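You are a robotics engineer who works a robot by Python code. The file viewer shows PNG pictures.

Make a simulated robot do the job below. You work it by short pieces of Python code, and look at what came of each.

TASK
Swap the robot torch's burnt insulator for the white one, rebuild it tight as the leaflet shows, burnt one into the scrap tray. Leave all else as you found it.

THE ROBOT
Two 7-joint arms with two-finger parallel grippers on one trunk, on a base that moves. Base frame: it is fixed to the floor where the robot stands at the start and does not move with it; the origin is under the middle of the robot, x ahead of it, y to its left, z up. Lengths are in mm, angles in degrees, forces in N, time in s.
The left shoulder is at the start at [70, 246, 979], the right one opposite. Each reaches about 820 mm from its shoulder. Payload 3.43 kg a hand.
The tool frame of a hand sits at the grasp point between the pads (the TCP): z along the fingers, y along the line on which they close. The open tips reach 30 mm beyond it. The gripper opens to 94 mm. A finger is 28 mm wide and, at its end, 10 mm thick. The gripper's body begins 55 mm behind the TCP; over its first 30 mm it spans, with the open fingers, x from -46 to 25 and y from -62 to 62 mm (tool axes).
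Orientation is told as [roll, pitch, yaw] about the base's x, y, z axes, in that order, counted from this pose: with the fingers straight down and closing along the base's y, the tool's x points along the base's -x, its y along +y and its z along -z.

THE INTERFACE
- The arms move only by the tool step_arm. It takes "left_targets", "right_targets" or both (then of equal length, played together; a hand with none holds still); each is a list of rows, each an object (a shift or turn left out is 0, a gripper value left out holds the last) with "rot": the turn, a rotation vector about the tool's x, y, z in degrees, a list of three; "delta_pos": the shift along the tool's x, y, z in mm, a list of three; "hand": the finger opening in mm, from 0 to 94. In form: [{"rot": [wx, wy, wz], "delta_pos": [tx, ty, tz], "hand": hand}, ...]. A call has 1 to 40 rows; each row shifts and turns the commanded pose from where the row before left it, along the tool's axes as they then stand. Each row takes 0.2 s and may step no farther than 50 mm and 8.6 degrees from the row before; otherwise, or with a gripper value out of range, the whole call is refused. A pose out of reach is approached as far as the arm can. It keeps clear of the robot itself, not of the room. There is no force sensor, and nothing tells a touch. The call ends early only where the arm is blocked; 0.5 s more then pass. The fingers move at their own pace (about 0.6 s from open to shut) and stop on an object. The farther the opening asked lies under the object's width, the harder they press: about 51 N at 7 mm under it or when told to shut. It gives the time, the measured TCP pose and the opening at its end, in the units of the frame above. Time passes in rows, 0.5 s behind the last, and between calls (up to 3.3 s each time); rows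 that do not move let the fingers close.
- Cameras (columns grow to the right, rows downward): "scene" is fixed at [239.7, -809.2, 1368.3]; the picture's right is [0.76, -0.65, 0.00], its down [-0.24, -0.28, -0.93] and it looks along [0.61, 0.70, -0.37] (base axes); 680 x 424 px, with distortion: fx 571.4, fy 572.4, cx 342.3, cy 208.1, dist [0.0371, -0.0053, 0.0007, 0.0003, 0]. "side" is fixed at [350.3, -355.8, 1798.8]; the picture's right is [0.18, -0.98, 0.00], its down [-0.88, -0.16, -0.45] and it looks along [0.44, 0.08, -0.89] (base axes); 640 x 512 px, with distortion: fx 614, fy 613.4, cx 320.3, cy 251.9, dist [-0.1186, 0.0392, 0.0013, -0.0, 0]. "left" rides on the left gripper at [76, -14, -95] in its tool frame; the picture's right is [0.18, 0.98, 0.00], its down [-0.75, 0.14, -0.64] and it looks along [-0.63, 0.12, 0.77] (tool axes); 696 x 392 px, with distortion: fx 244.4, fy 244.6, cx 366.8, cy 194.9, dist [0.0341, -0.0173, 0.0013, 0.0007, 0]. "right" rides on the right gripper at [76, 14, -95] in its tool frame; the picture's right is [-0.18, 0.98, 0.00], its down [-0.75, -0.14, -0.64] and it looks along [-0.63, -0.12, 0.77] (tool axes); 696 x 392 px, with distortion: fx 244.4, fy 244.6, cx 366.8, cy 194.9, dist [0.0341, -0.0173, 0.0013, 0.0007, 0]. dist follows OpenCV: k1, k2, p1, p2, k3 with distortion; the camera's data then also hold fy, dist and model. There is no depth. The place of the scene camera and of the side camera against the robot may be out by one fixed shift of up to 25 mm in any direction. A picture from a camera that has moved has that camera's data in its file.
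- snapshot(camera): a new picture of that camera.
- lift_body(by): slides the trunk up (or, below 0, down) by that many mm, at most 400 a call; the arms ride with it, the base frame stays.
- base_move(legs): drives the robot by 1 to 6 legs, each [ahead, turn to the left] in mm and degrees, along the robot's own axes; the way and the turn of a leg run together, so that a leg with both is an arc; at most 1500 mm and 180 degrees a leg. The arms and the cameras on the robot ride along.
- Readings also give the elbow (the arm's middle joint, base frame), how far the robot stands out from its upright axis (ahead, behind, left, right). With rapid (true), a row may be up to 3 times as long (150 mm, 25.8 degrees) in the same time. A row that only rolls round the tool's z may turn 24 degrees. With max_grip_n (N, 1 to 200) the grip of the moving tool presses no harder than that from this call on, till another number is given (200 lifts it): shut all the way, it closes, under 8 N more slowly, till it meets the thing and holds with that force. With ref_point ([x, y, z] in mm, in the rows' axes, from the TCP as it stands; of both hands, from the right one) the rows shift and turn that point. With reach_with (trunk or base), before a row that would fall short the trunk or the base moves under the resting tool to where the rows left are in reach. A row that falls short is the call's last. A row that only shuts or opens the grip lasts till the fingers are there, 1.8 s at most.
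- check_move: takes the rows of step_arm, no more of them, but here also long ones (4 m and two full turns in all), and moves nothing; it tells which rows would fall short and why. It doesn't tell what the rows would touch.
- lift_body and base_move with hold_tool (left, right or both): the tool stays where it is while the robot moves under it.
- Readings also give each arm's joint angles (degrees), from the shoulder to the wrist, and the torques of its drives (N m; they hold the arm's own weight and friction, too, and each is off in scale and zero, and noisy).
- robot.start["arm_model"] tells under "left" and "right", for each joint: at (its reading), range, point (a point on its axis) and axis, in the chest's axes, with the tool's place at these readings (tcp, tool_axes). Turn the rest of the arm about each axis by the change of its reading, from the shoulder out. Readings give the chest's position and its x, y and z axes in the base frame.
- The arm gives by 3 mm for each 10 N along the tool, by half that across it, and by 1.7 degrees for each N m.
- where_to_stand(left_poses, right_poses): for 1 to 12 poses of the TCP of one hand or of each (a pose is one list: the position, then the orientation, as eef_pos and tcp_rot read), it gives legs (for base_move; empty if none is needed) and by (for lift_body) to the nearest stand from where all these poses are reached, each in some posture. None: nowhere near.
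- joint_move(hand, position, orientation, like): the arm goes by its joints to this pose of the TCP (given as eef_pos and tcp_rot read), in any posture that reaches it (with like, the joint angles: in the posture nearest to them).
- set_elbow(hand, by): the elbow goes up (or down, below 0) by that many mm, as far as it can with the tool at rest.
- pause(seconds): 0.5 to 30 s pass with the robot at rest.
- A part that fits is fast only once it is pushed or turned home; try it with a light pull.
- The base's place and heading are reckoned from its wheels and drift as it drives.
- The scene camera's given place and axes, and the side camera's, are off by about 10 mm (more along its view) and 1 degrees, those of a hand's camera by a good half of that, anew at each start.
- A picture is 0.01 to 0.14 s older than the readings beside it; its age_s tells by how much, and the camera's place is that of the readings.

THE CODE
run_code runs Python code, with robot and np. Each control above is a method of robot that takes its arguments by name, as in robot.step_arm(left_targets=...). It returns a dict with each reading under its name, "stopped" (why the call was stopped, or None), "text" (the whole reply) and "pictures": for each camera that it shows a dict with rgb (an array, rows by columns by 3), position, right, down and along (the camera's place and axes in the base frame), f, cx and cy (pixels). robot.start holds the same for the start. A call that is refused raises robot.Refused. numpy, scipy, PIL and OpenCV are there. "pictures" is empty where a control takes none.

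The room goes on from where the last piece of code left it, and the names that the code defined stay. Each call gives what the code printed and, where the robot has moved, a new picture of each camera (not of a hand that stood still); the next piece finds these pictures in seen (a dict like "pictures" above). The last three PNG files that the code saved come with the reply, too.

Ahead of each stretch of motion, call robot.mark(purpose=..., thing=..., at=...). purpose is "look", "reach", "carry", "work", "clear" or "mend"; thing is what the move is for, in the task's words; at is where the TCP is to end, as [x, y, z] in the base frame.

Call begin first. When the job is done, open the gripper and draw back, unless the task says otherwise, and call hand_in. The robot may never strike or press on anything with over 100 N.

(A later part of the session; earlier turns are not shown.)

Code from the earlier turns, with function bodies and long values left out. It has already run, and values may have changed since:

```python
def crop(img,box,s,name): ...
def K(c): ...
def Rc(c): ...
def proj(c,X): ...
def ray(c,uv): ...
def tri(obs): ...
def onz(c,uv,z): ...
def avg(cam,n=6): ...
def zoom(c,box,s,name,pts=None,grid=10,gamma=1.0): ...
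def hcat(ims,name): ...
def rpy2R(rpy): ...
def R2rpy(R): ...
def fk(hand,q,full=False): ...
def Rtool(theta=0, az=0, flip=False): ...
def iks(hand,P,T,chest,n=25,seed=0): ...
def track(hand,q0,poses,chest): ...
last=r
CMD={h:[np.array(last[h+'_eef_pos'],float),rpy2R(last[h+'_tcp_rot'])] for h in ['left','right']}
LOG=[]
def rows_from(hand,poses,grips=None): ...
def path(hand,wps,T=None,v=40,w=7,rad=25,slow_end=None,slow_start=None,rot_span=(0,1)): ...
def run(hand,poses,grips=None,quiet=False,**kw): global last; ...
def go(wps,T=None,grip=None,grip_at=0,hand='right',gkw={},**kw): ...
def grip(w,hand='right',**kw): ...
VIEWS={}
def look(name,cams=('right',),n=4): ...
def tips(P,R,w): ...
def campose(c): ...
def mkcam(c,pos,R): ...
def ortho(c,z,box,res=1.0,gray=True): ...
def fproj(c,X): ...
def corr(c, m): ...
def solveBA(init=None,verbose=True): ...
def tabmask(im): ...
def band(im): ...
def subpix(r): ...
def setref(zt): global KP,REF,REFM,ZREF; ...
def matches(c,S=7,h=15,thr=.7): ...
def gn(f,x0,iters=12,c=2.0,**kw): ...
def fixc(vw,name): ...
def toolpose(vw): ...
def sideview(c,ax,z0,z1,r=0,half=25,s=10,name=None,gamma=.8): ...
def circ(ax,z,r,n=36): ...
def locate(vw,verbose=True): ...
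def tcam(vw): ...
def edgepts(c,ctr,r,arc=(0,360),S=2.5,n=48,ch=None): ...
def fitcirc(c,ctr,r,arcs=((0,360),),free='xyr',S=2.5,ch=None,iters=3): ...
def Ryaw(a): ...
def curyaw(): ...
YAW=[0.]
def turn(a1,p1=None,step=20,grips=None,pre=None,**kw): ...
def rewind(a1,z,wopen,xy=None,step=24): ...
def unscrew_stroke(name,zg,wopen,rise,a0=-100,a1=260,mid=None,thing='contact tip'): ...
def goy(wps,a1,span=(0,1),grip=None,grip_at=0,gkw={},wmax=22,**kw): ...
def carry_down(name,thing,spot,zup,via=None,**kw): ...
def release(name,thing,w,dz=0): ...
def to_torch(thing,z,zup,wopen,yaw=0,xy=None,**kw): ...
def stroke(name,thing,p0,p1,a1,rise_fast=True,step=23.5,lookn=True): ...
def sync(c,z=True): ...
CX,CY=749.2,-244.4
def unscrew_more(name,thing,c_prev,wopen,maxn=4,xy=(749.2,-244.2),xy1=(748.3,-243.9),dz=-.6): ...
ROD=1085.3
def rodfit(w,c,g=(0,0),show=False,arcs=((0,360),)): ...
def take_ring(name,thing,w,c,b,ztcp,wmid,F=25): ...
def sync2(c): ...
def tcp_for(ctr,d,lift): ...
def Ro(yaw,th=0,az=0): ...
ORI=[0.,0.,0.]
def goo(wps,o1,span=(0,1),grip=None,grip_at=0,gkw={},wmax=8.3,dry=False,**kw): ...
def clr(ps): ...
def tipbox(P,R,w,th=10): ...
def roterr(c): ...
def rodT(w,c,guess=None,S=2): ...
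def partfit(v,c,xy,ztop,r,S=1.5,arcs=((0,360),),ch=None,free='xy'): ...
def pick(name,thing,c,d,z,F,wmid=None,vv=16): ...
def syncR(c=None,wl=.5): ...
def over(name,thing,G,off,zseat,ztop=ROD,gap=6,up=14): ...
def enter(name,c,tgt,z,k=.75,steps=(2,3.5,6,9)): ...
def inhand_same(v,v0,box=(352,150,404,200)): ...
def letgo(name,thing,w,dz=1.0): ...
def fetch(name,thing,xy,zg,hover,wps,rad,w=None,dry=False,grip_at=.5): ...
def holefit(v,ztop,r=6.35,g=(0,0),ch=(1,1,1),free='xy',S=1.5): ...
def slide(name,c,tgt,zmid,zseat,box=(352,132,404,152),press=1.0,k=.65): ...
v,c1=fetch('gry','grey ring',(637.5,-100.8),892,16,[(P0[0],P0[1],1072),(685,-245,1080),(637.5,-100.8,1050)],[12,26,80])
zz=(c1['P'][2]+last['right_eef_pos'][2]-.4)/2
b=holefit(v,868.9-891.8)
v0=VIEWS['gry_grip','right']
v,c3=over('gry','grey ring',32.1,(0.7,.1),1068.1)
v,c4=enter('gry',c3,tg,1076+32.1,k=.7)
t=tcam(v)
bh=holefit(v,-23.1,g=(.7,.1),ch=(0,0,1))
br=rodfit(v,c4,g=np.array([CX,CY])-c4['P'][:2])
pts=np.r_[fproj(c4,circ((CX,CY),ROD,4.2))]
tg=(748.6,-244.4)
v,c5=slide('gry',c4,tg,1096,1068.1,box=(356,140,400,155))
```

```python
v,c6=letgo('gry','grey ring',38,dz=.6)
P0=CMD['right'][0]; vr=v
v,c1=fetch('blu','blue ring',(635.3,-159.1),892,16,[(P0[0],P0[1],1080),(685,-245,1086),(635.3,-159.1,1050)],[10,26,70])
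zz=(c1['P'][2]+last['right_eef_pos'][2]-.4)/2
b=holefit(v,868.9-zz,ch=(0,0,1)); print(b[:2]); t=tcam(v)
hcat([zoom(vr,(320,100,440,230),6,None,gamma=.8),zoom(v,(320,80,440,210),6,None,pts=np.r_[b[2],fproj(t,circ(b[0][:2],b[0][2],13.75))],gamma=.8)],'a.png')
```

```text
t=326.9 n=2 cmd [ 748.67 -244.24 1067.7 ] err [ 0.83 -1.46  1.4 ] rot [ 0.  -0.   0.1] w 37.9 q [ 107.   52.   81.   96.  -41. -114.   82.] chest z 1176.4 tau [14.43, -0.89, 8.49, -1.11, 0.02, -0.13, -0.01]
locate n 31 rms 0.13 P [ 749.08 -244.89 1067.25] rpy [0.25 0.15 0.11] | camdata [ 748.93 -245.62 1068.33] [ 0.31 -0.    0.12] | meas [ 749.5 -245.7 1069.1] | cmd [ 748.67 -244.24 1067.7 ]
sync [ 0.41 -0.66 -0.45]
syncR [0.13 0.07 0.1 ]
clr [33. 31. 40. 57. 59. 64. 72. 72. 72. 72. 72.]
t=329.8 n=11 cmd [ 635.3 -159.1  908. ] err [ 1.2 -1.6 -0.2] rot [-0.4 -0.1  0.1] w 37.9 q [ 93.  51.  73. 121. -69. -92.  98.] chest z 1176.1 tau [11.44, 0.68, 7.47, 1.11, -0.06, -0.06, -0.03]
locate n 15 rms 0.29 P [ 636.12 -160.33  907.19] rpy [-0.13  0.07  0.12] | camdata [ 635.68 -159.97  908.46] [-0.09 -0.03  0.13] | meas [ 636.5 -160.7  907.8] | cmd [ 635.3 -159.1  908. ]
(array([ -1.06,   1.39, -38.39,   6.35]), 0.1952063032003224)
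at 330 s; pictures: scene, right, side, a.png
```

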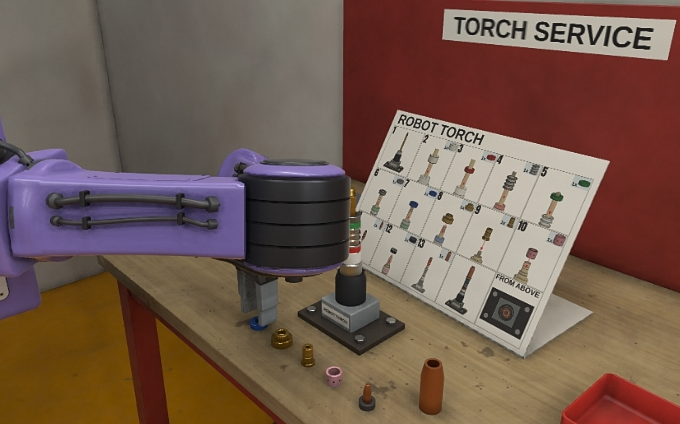

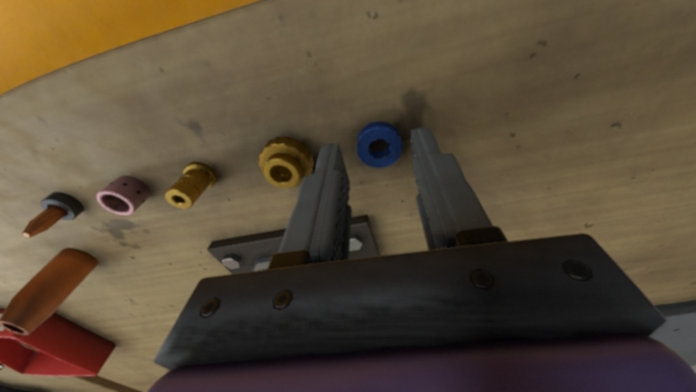

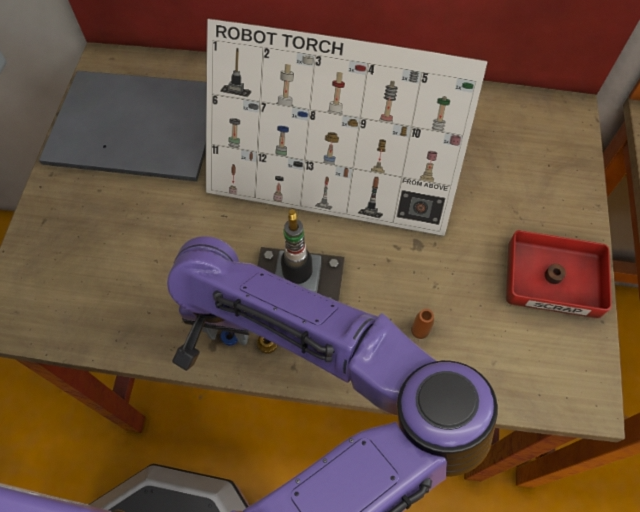

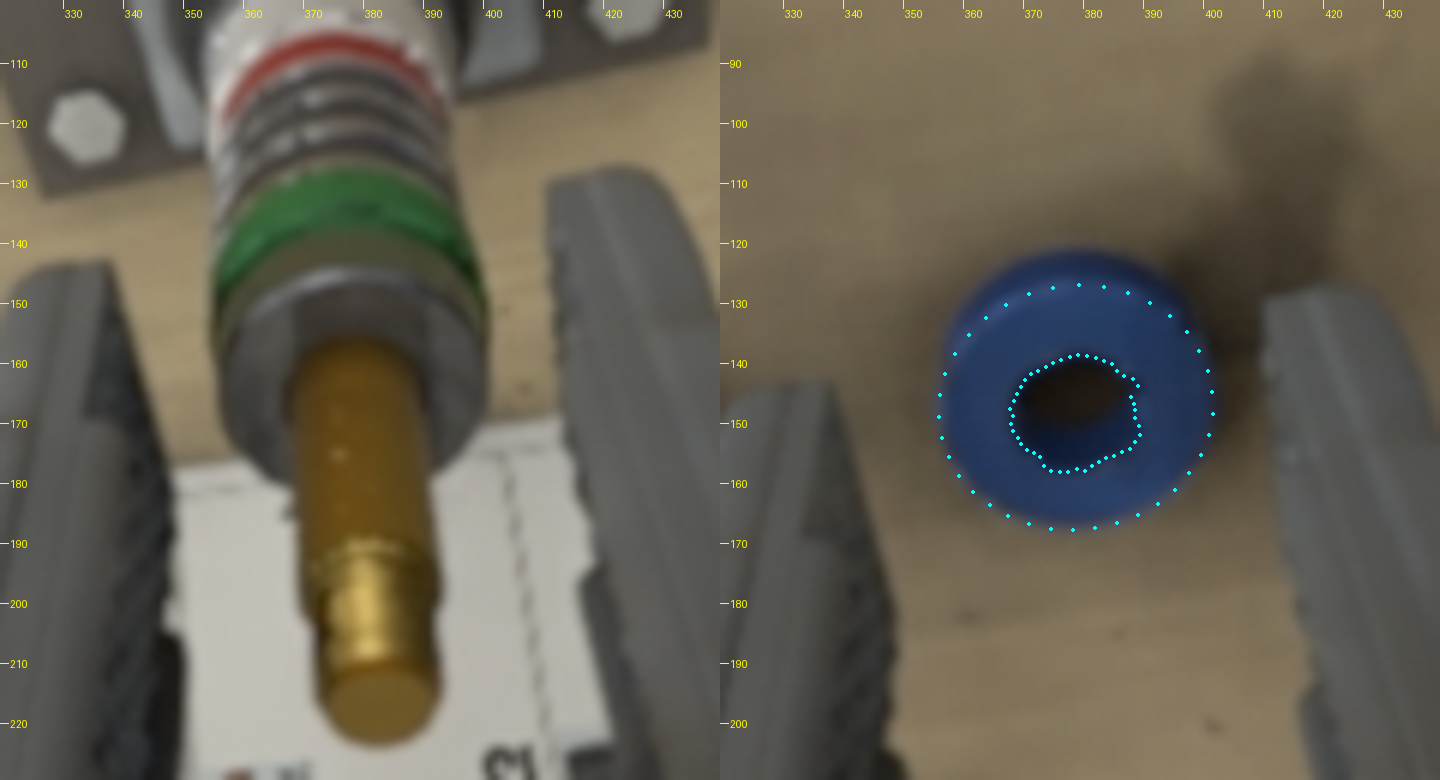

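```python
c1['P'][2]=zz
v,c2=pick('blu','blue ring',c1,(-.7,1.1),891.7,25)
b=holefit(v,868.9-891.8,ch=(0,0,1)); print(b[:2]); t=tcam(v)
v0=VIEWS['blu_grip','right']; c0=locate(v0)
hcat([zoom(v,(320,110,440,230),6,None,pts=np.r_[b[2],fproj(t,circ(b[0][:2],b[0][2],13.75))],gamma=.7),zoom(v0,(320,110,440,230),6,None,gamma=.7)],'a.png')
```

```text
sync [ 0.82 -1.23 -0.71]
t=331.8 n=5 cmd [ 635.42 -159.23  891.7 ] err [ 1.68  1.23 -0.4 ] rot [-0.4 -0.1  0.1] w 26.7 q [ 90.  50.  74. 120. -72. -91.  97.] chest z 1176.5 tau [11.71, 0.69, 7.59, 0.94, 0.0, -0.14, -0.02]
locate n 13 rms 0.32 P [ 635.43 -158.85  891.01] rpy [-0.12  0.    0.11] | camdata [ 635.85 -158.48  890.72] [-0.06 -0.08  0.09] | meas [ 637.1 -158.   891.3] | cmd [ 635.42 -159.23  891.7 ]
(array([  0.03,   0.13, -22.9 ,   6.35]), 0.2002298304847008)
locate n 31 rms 0.13 P [ 749.65 -244.03 1076.85] rpy [ 0.08  0.02 -0.1 ] | camdata [ 749.07 -244.09 1077.36] [ 0.09 -0.06 -0.1 ] | meas [ 750.6 -243.5 1077.5] | cmd [ 749.2 -244.4 1077. ]
at 332 s; pictures: scene, right, side, a.png
```

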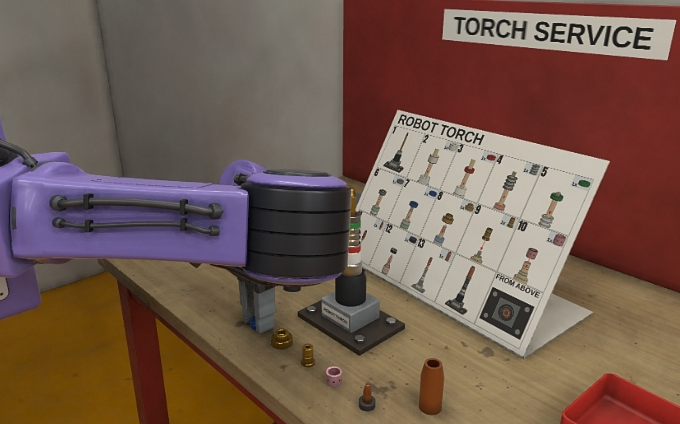

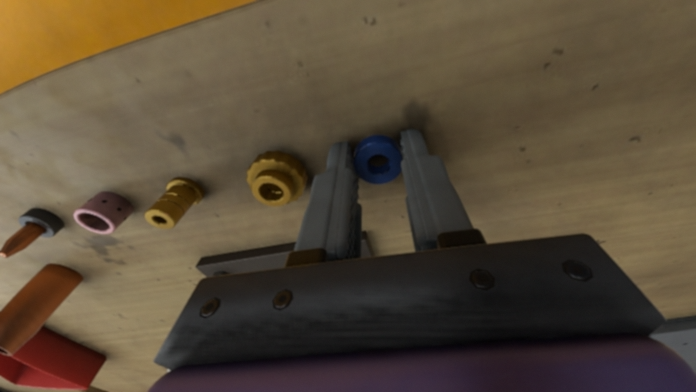

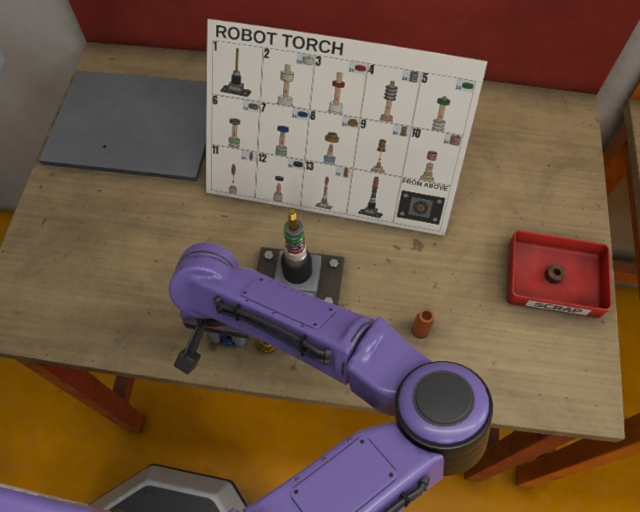

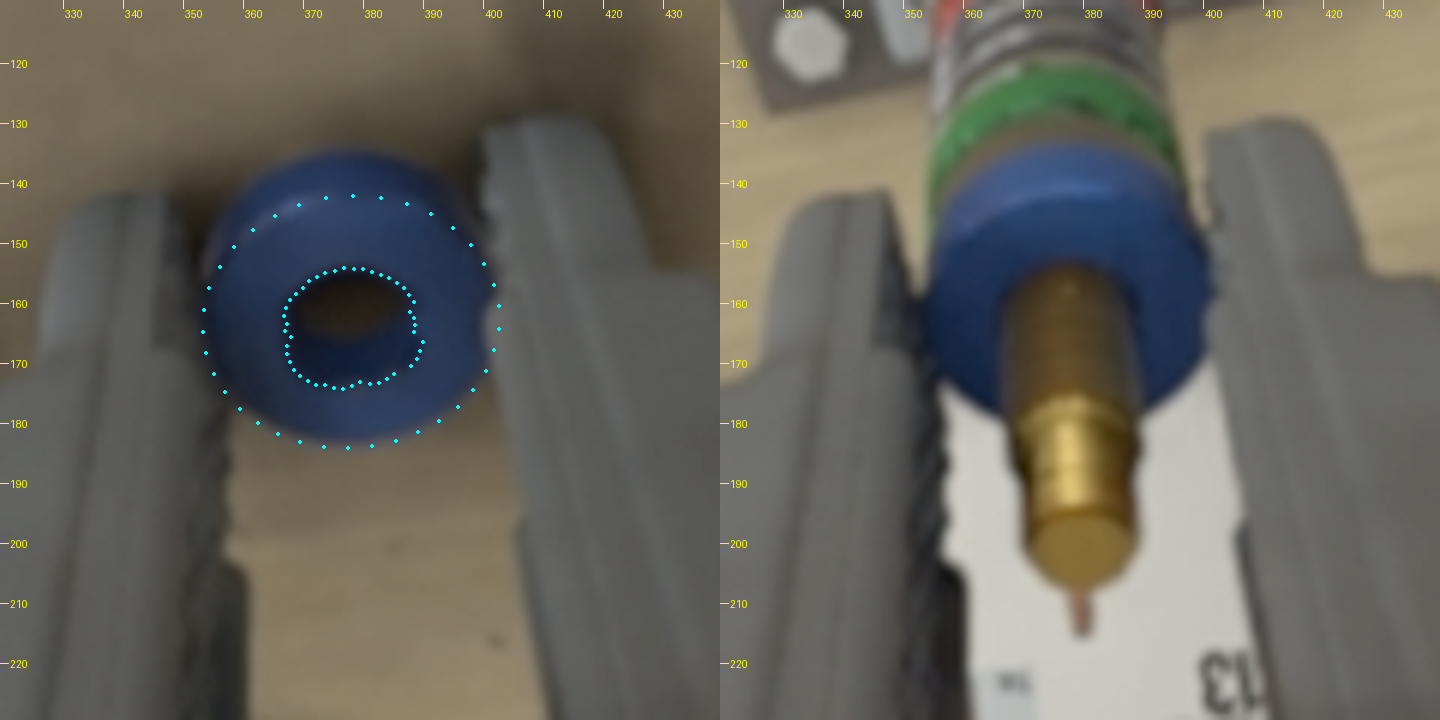

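```python
syncR(c2)
v,c3=over('blu','blue ring',31.4,(-.2,.1),1076.4)
tg=(749.4,-244.45)
assert np.linalg.norm(c3['P'][:2]-tg)<4 and c3['P'][2]-31.4>ROD+3.5
v,c4=enter('blu',c3,tg,1076+31.4,k=.75)
t=tcam(v); bh=holefit(v,-22.4,g=(-.2,.1),ch=(0,0,1)); br=rodfit(v,c4,g=np.array([CX,CY])-c4['P'][:2]); print(bh[:2],br[:2])
pts=np.r_[fproj(c4,circ((CX,CY),ROD,4.2))]
hcat([zoom(v,(330,110,430,210),8,None,pts=pts,gamma=.7),zoom(v,(330,110,430,210),8,None,pts=np.r_[br[2],bh[2]],gamma=.7)],'a.png')
```

```text
syncR [-0.26 -0.05  0.11]
clr [72. 72. 72. 72. 72. 76. 93. 77. 41. 25. 33. 36. 34.]
t=335.0 n=13 cmd [ 749.4 -244.5 1122.7] err [ 0.4 -1.1  1.2] rot [-0.2 -0.3 -0.1] w 26.7 q [ 114.   50.   81.   93.  -33. -122.   85.] chest z 1176.3 tau [13.7, -1.33, 8.08, -1.42, -0.06, -0.06, -0.04]
locate n 36 rms 0.15 P [ 749.18 -245.01 1123.38] rpy [ 0.   -0.21 -0.01] | camdata [ 748.18 -246.25 1124.08] [ 0.02 -0.29  0.01] | meas [ 749.8 -245.6 1123.9] | cmd [ 749.4 -244.5 1122.7]
sync [-0.22 -0.51  0.68]
t=336.5 n=5 cmd [ 749.35 -244.59 1107.4 ] err [ 0.05 -1.21  0.4 ] rot [-0.1 -0.3 -0.1] w 26.7 q [ 112.   50.   81.   94.  -35. -120.   84.] chest z 1176.3 tau [13.51, -1.14, 8.15, -1.22, -0.06, -0.05, -0.04]
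locate n 35 rms 0.16 P [ 748.52 -245.45 1108.1 ] rpy [ 0.05 -0.18 -0.  ] | camdata [ 748.7  -246.14 1108.38] [ 0.07 -0.3   0.03] | meas [ 749.4 -245.8 1107.8] | cmd [ 749.35 -244.59 1107.4 ]
off [-0.88 -1.  ]
(array([ -0.35,   0.5 , -22.4 ,   6.35]), 0.1683249511949221) (array([  0.95,   1.15, -22.8 ,   4.2 ]), 0.1842863550813747)
at 336 s; pictures: scene, right, side, a.png
```

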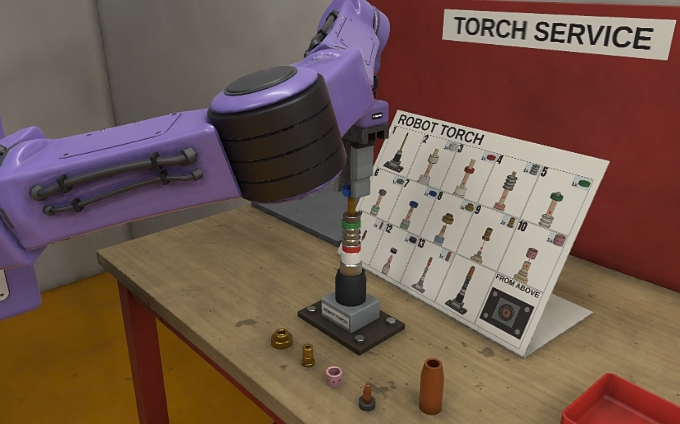

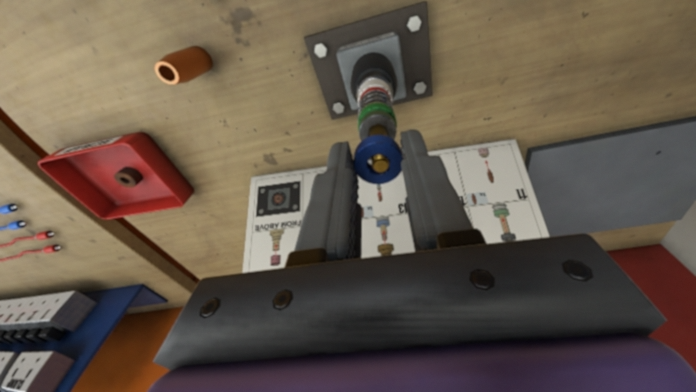

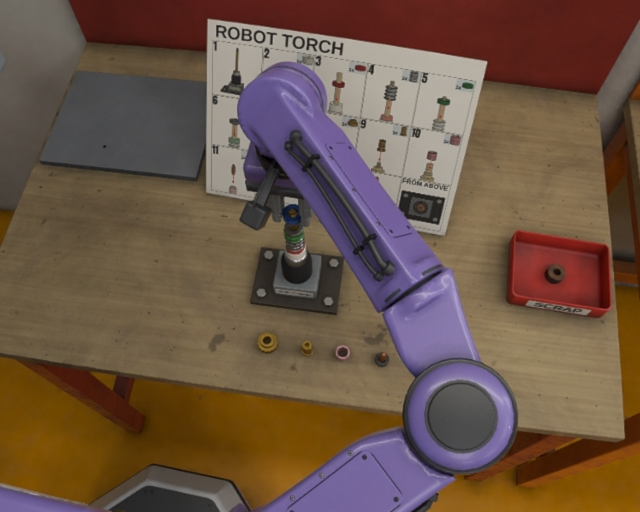

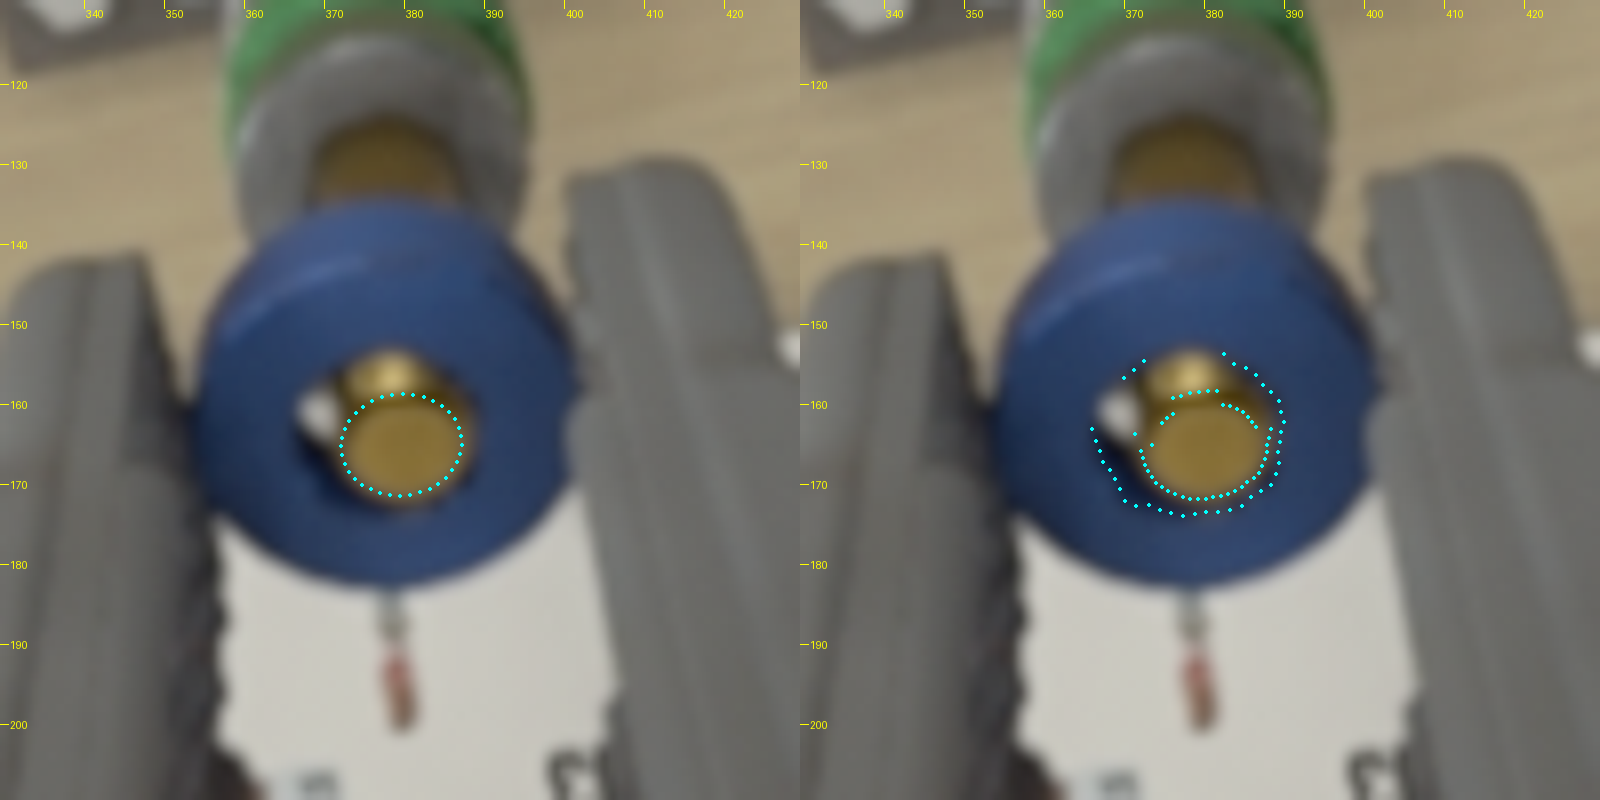

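```python
tg=(749.6,-244.45)
v,c5=slide('blu',c4,tg,1096,1076.4,k=.7)
hcat([zoom(v,(320,100,440,230),6,None,gamma=.8),zoom(VIEWS['blu_grip','right'],(320,100,440,230),6,None,gamma=.8)],'a.png')
```

```text
sync [-0.83 -0.86  0.7 ]
t=337.7 n=4 cmd [ 749.28 -244.75 1096.  ] err [ 1.02  1.05 -0.3 ] rot [-0.2 -0.3 -0.1] w 26.7 q [ 110.   50.   82.   95.  -37. -119.   84.] chest z 1174.9 tau [13.48, -1.27, 8.29, -0.76, 0.11, 0.08, -0.05]
locate n 33 rms 0.15 P [ 749.12 -243.9  1096.33] rpy [-0.07 -0.18  0.04] | camdata [ 749.68 -244.71 1094.57] [-0.06 -0.27  0.15] | meas [ 750.3 -243.7 1095.7] | cmd [ 749.28 -244.75 1096.  ]
shift (np.int64(0), np.int64(0), 0.92) lag 0.3320486531699771 off [-0.48  0.55]
sync [-0.15  0.85  0.33]
t=338.7 n=4 cmd [ 749.41 -244.23 1075.4 ] err [-0.91  0.33  2.3 ] rot [-0.2 -0.3 -0.1] w 26.7 q [ 108.   51.   82.   96.  -40. -116.   83.] chest z 1175.0 tau [12.88, -2.22, 7.13, -0.26, 0.27, 0.17, 0.02]
locate n 31 rms 0.15 P [ 749.19 -243.88 1076.24] rpy [ 0.05 -0.19 -0.01] | camdata [ 749.14 -244.86 1076.66] [-0.02 -0.27 -0.02] | meas [ 748.5 -243.9 1077.7] | cmd [ 749.41 -244.23 1075.4 ]
shift (np.int64(-1), np.int64(-8), 0.87) lag 0.8351880293962495 off [-0.41  0.57]
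at 339 s; pictures: scene, right, side, a.png
```

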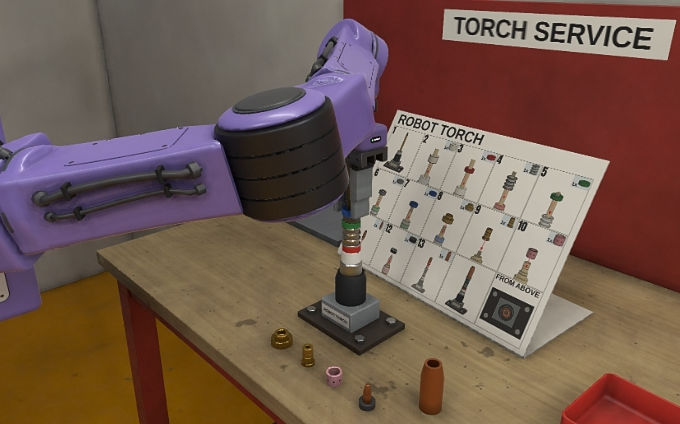

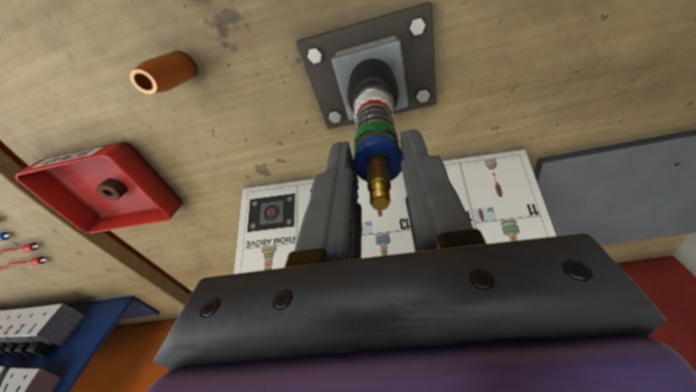

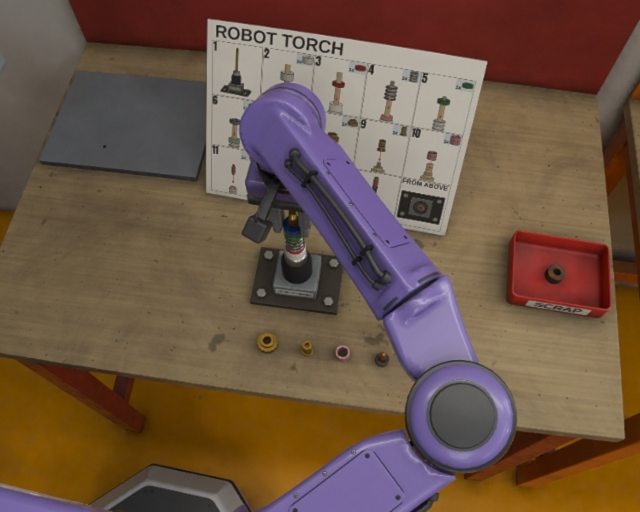

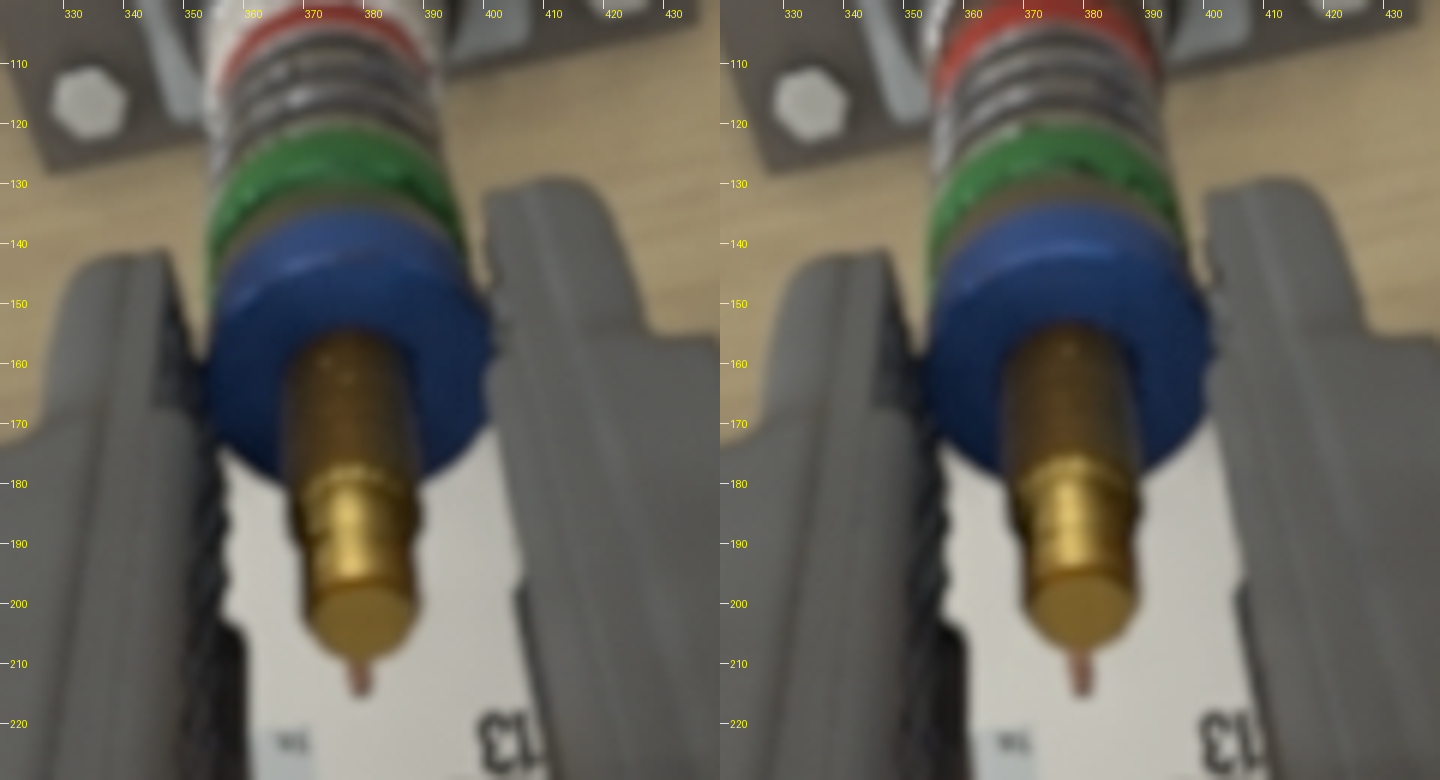

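```python
for n in ['nut_open','nut_g1','nut_s0','nut_g360','nut_s1','nut_g720','nut_s2','nut_g1080','nut_s3']:
    w=VIEWS[n,'right']; c=locate(w,False); print(n,np.round(c['P'],2),np.round(R2rpy(c['R']),1),'cmd',w['cmd'][0],'w',w['w'])
for i,L in enumerate(LOG):
    r=L['r']
    if L['hand']=='right' and 130<r['time_s']<185: print(i,r['time_s'],np.round(L['cmd'][0],1),np.round(R2rpy(L['cmd'][1])[2]),r['right_eef_pos'],r['right_tcp_rot'],r['right_grip_width'],r['right_joint torques'][-1])
hcat([zoom(VIEWS[n,'right'],(330,110,430,230),4.5,None,gamma=.8) for n in ['nut_open','nut_g1','nut_g1080','nut_rel']],'a.png')
```

```text
nut_open [ 748.02 -243.76 1086.6 ] [  0.4   0.  -99.8] cmd [ 749.2 -244.2 1087. ] w 43.8
nut_g1 [ 749.61 -244.55 1086.15] [   0.3    0.1 -100. ] cmd [ 749.2 -244.4 1086.6] w 30.3
nut_s0 [ 749.09 -245.62 1088.5 ] [   0.3   -0.1 -100.6] cmd [ 748.5 -244.1 1091.6] w 28.9
nut_g360 [ 749.74 -245.43 1087.99] [   0.1   -0.1 -100.1] cmd [ 749.2 -244.2 1087.9] w 28.8
nut_s1 [ 749.83 -244.47 1089.64] [   0.    -0.5 -100.8] cmd [ 748.3 -243.9 1093.4] w 28.8
nut_g720 [ 750.34 -245.28 1088.96] [  -0.3   -0.2 -100.1] cmd [ 748.8  -244.4  1089.04] w 28.9
nut_s2 [ 749.65 -245.33 1090.8 ] [   0.    -0.1 -100.5] cmd [ 747.9  -244.2  1094.54] w 28.9
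nut_g1080 [ 750.04 -245.41 1090.52] [  -0.2   -0.1 -100.2] cmd [ 748.8 -244.4 1090.2] w 28.8
nut_s3 [ 749.03 -245.5  1096.65] [   0.1   -0.1 -100.4] cmd [ 747.9 -244.2 1095.7] w 28.8
60 130.1 [ 748.4 -243.5 1116.7] -100.0 [750.5, -245.1, 1117.1] [0.2, -0.2, -100.3] 13.7 0.03
61 134.1 [ 747.8 -243.  1122.2] -100.0 [752.3, -246.3, 1123.7] [-0.1, -0.3, -100.1] 13.7 -0.04
62 141.8 [ 634.  -278.   897.5] 0.0 [640.2, -283.1, 899.2] [-0.4, -0.1, 0.0] 13.7 -0.05
63 142.2 [ 634.  -278.   896.7] 0.0 [640.1, -283.1, 899.2] [-0.3, -0.1, 0.0] 13.7 -0.05
64 142.9 [ 634.  -278.   896.7] 0.0 [639.6, -282.8, 896.4] [-0.1, -0.4, -0.4] 24.6 0.01
65 147.2 [ 749.2 -244.2 1087. ] -100.0 [749.9, -242.7, 1086.8] [0.2, 0.0, -99.9] 43.8 -0.04
66 147.8 [ 749.2 -244.4 1086.6] -100.0 [750.8, -244.3, 1086.1] [0.2, 0.1, -100.0] 30.3 -0.04
67 151.7 [ 748.5 -244.1 1091.6] -100.0 [751.2, -244.9, 1089.0] [0.1, -0.3, -100.3] 28.9 -0.04
68 152.4 [ 749.2 -244.2 1087.9] -100.0 [752.8, -244.2, 1089.4] [0.1, -0.3, -99.9] 41.4 -0.03
69 156.2 [ 749.2 -244.2 1087.9] -100.0 [751.3, -243.3, 1088.0] [0.1, -0.2, -99.9] 41.4 0.02
70 156.8 [ 749.2 -244.2 1087.9] -100.0 [751.6, -243.3, 1087.6] [0.0, -0.3, -100.0] 28.8 0.0
71 160.6 [ 748.3 -243.9 1093.4] -100.0 [750.6, -243.8, 1089.7] [-0.1, -0.5, -100.3] 28.8 -0.05
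72 161.6 [ 748.8 -244.4 1089. ] -100.0 [751.2, -244.5, 1089.8] [0.2, 0.1, -100.3] 41.4 -0.01
73 165.4 [ 748.8 -244.4 1089. ] -100.0 [751.5, -245.5, 1089.5] [-0.2, -0.2, -99.9] 41.4 0.02
74 165.9 [ 748.8 -244.4 1089. ] -100.0 [750.3, -245.3, 1089.1] [-0.3, -0.2, -100.0] 28.9 0.03
75 169.8 [ 747.9 -244.2 1094.5] -100.0 [751.4, -244.5, 1091.7] [-0.1, -0.2, -100.2] 28.9 -0.06
76 170.8 [ 748.8 -244.4 1090.2] -100.0 [751.7, -244.9, 1091.6] [0.1, -0.1, -100.1] 42.2 0.03
77 174.7 [ 748.8 -244.4 1090.2] -100.0 [751.9, -245.5, 1091.5] [-0.1, -0.1, -100.1] 42.2 0.01
78 175.8 [ 748.8 -244.4 1090.2] -100.0 [750.9, -245.5, 1091.0] [-0.1, -0.1, -100.2] 28.8 -0.02
79 179.8 [ 747.9 -244.2 1095.7] -100.0 [749.1, -244.3, 1097.2] [-0.1, -0.2, -100.1] 28.8 -0.03
at 339 s; pictures: a.png
```

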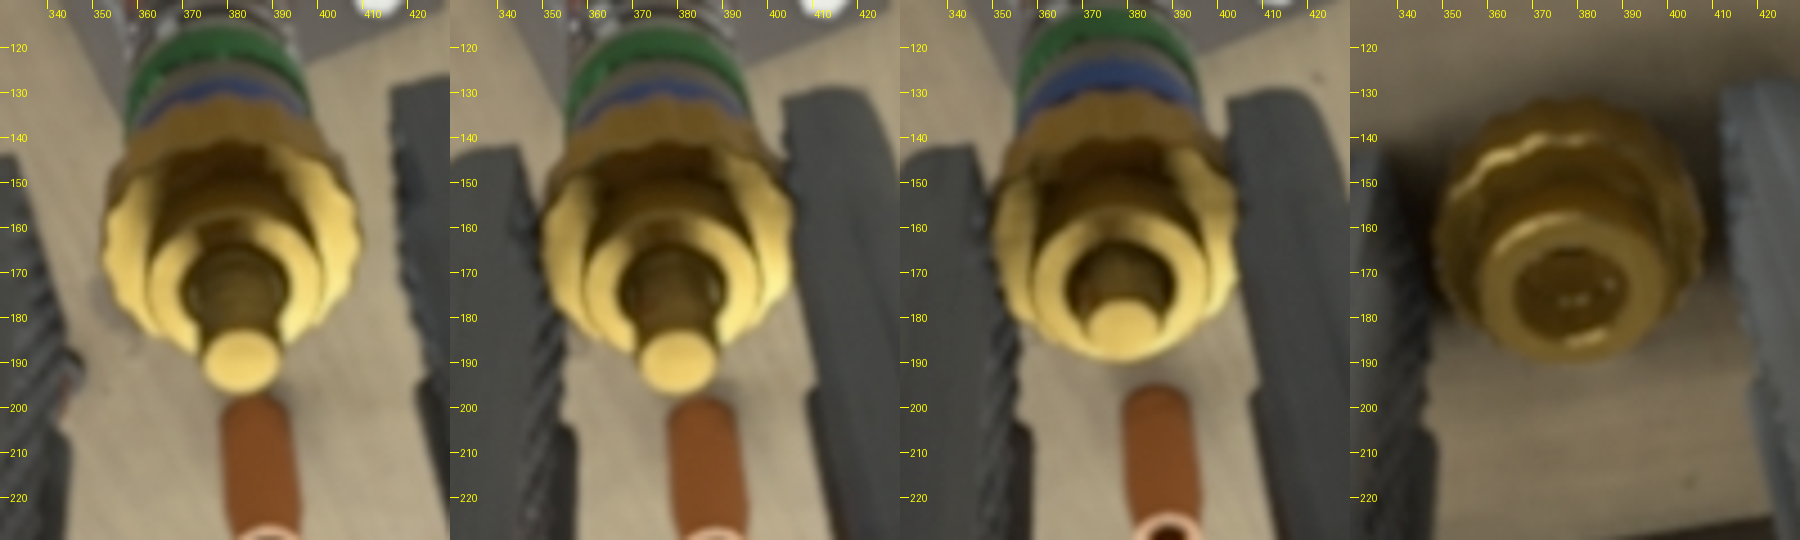

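```python
v,c6=letgo('blu','blue ring',41,dz=.8)
P0=CMD['right'][0]; vr=v
v,c1=fetch('nut','nut',(636,-219.8),892,22,[(P0[0],P0[1],1088),(685,-243,1092),(636,-219.8,1060)],[10,20,60])
zz=(c1['P'][2]+last['right_eef_pos'][2]-.4)/2
b=holefit(v,878.9-zz,r=6.35,ch=(1,1,0),free='xyr'); print(b[:2]); t=tcam(v)
hcat([zoom(vr,(320,100,440,230),6,None,gamma=.8),zoom(v,(320,80,440,210),6,None,pts=np.r_[b[2],fproj(t,circ(b[0][:2],b[0][2],10.5)),fproj(t,circ(b[0][:2],870.9-zz,16))],gamma=.7)],'a.png')
```

```text
t=339.5 n=2 cmd [ 749.41 -244.23 1076.2 ] err [ 0.39  0.73 -1.7 ] rot [ 0.1  0.  -0. ] w 40.8 q [ 108.   51.   81.   95.  -40. -116.   82.] chest z 1174.9 tau [14.05, -1.66, 8.52, -1.32, 0.01, -0.12, 0.0]
locate n 32 rms 0.29 P [ 750.22 -243.43 1074.91] rpy [0.27 0.2  0.02] | camdata [ 750.06 -243.63 1074.37] [0.35 0.03 0.06] | meas [ 749.8 -243.5 1074.5] | cmd [ 749.41 -244.23 1076.2 ]
sync [ 0.82  0.8  -1.29]
syncR [0.19 0.1  0.01]
clr [33. 30. 40. 61. 70. 72. 72. 72. 72. 72.]
t=342.2 n=10 cmd [ 636.  -219.8  914. ] err [ 1.   0.3 -0.2] rot [-0.1 -0.2 -0.1] w 40.8 q [ 92.  62.  74. 123. -69. -93.  89.] chest z 1178.8 tau [10.24, 0.71, 7.54, 1.21, -0.05, -0.06, 0.01]
locate n 10 rms 0.2 P [ 635.97 -219.67  913.09] rpy [ 0.15 -0.11 -0.03] | camdata [ 636.31 -219.42  912.84] [-0.01 -0.26 -0.07] | meas [ 637.  -219.5  913.8] | cmd [ 636.  -219.8  914. ]
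(array([ -0.09,   0.08, -34.35,   6.62]), 0.11980881446358893)
at 342 s; pictures: scene, right, side, a.png
```

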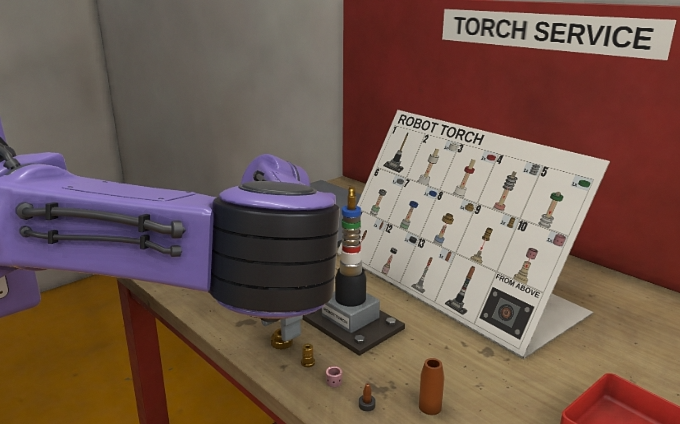

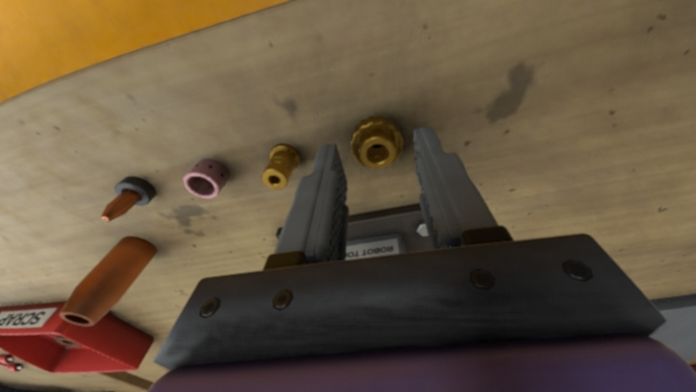

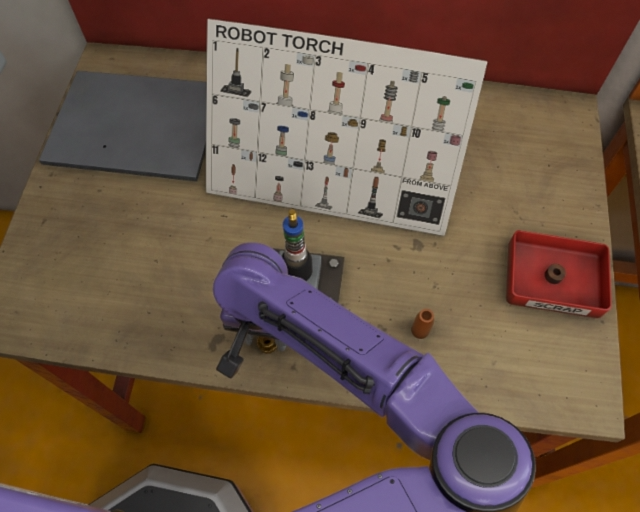

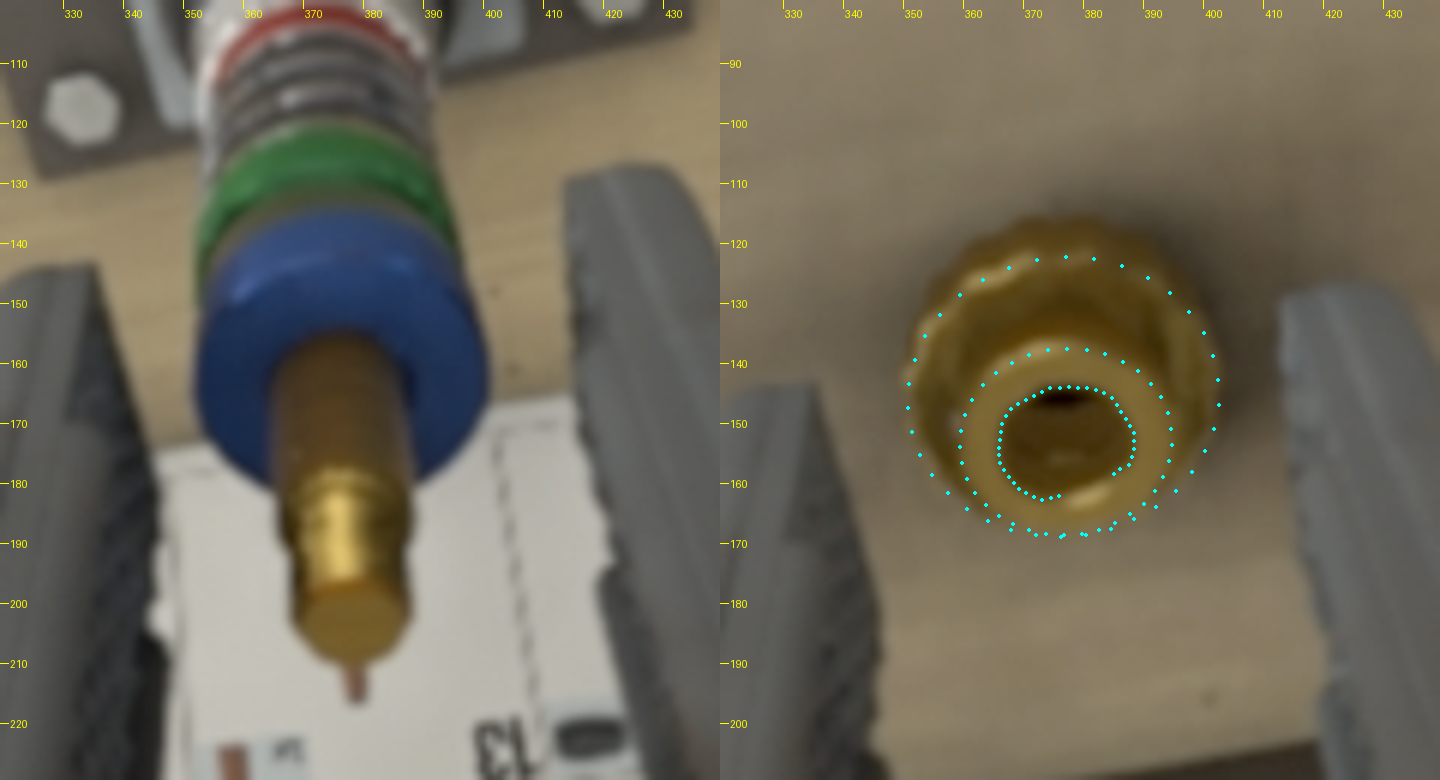

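```python
c1['P'][2]=zz
v,c2=pick('nut','nut',c1,(0,0),891.8,50)
b=holefit(v,878.9-891.9,r=6.6,ch=(1,1,0)); print(b[:2]); t=tcam(v)
v0=VIEWS['nut_g1080','right']
hcat([zoom(v,(320,110,440,230),6,None,pts=np.r_[b[2],fproj(t,circ(b[0][:2],b[0][2],10.5))],gamma=.7),zoom(v0,(320,110,440,230),6,None,gamma=.7)],'a.png')
```

```text
sync [-0.03  0.13 -0.75]
t=343.8 n=5 cmd [ 635.97 -219.67  891.8 ] err [ 0.13 -1.03  1.7 ] rot [-0.1 -0.2 -0.1] w 28.8 q [ 90.  62.  74. 122. -72. -91.  88.] chest z 1177.5 tau [10.62, 0.37, 7.61, 1.06, 0.02, -0.09, -0.03]
locate n 5 rms 0.2 P [ 634.83 -221.01  892.44] rpy [ 0.14 -0.19 -0.07] | camdata [ 634.71 -221.33  893.14] [ 0.07 -0.19 -0.03] | meas [ 636.1 -220.7  893.5] | cmd [ 635.97 -219.67  891.8 ]
(array([ -0.13,   0.39, -13.  ,   6.6 ]), 0.22716041837985523)
at 344 s; pictures: scene, right, side, a.png
```

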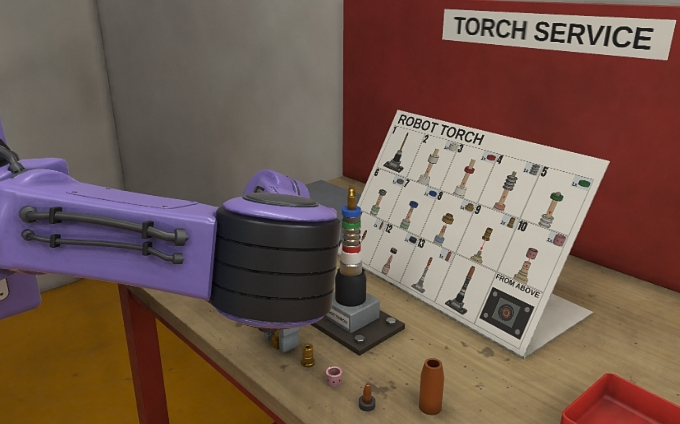

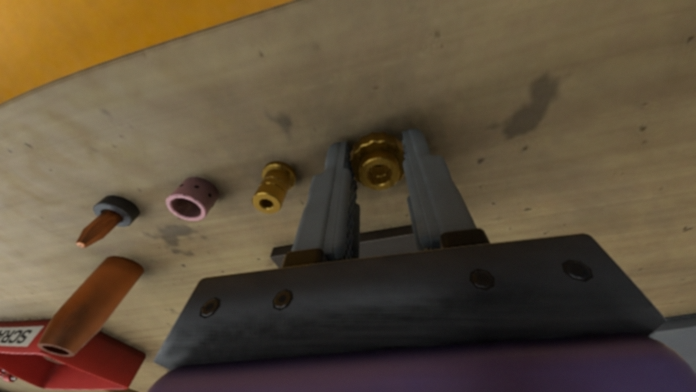

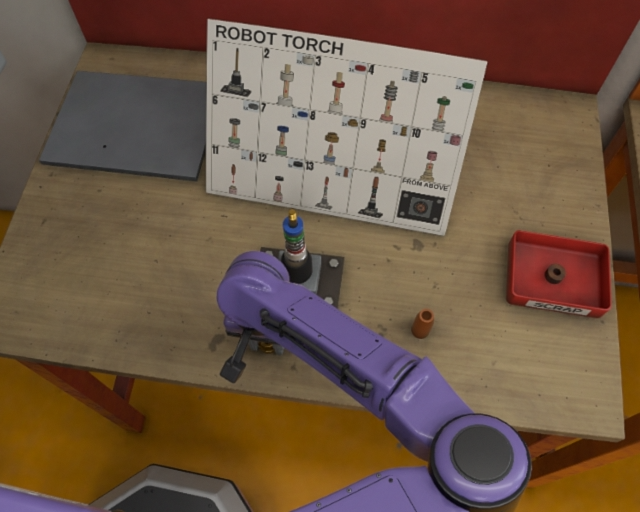

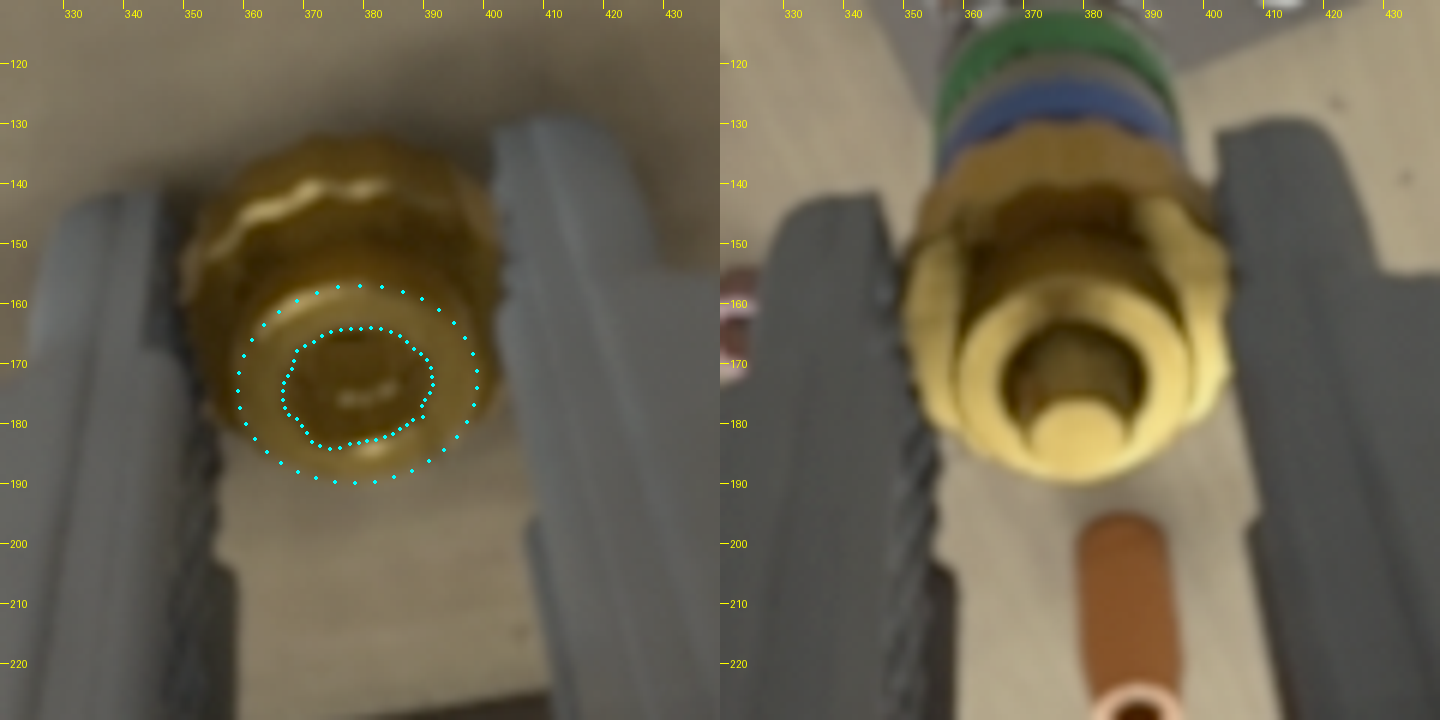

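```python
for n in ['nut_open','nut_g1','nut_g360','nut_g720','nut_g1080']:
    w=VIEWS[n,'right']; c=locate(w,False); br=rodfit(w,c); print(n,br[0][:2],round(br[1],2),c['P'][:2]+br[0][:2])
sync(c2); syncR(c2)
P0=CMD['right'][0]; G=32.6; z=ROD+6+G; tx,ty=749.2,-244.4
wps=[(P0[0],P0[1],z+8),(tx,ty,z+14),(tx,ty,z)]
kw=dict(span=(.06,.95),rad=[62,14],v=45,slow_start=(12,10),slow_end=(8,8))
ORI[:]=[0,0,0]; YAW[0]=0
ps=goo(wps,(260,0,0),dry=True,wmax=8.4,**kw); print(len(ps),clr(ps)); print(np.round([p[2] for p,_ in ps]))
```

```text
nut_open [ 1.55 -1.62] 0.08 [ 749.56 -245.38]
nut_g1 [ 0.22 -0.88] 0.06 [ 749.83 -245.43]
nut_g360 [ 0.18 -0.81] 0.07 [ 749.92 -246.24]
nut_g720 [ 0.08 -0.03] 0.08 [ 750.42 -245.32]
nut_g1080 [0.22 0.1 ] 0.12 [ 750.26 -245.31]
sync [-1.14 -1.33  0.64]
syncR [ 0.02 -0.19 -0.09]
35 [72. 72. 67. 57. 48. 42. 40. 42. 48. 57. 63. 56. 51. 50. 53. 60. 70. 81. 86. 89. 94. 99. 91. 79. 68. 56. 45. 34. 26. 21. 21. 26. 33. 36. 35.]
[ 901.  914.  924.  933.  943.  953.  963.  973.  982.  992. 1002. 1012. 1022. 1031. 1041. 1051. 1061. 1070. 1080. 1090. 1099. 1108. 1116. 1123. 1128. 1132.
 1134. 1135. 1135. 1136. 1136. 1137. 1137. 1131. 1124.]
at 344 s; pictures: none, as the robot has not moved
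```

```python
tg=(749.75,-245.15)
wps=[(P0[0],P0[1],z+8),(tg[0],tg[1],z+14),(tg[0],tg[1],z)]
robot.mark(purpose='carry',thing='nut',at=[tg[0],tg[1],1092.])
goo(wps,(260,0,0),wmax=8.4,**kw)
v=look('nut_over2',('right','scene')); c3=locate(v); t=tcam(v)
b=holefit(v,-13.6,r=6.6,ch=(1,1,0)); print(b[:2],roterr(c3))
pts=np.r_[fproj(c3,circ((750,-245.4),1054,13.75)),b[2]]
zoom(v,(320,80,440,210),7,'a.png',pts=pts,gamma=.8)
```

```text
t=351.4 n=35 cmd [ 749.75 -245.15 1123.9 ] err [2.25 1.15 0.9 ] rot [-0.36  0.27 -0.4 ] w 28.8 q [  89.   47.  114.   92.  -29. -150. -153.] chest z 1176.1 tau [14.52, -0.02, 8.41, 0.9, -0.06, -0.06, 0.0]
locate n 8 rms 0.11 P [ 750.91 -245.07 1124.6 ] rpy [  -0.07   -0.25 -100.43] | camdata [ 751.39 -245.31 1125.23] [   0.12   -0.34 -100.42] | meas [ 752.  -244.  1124.8] | cmd [ 749.75 -245.15 1123.9 ]
(array([  0.16,  -0.56, -13.6 ,   6.6 ]), 0.03074897025266754) [-0.23  0.11 -0.43]
at 351 s; pictures: scene, right, side, a.png
```

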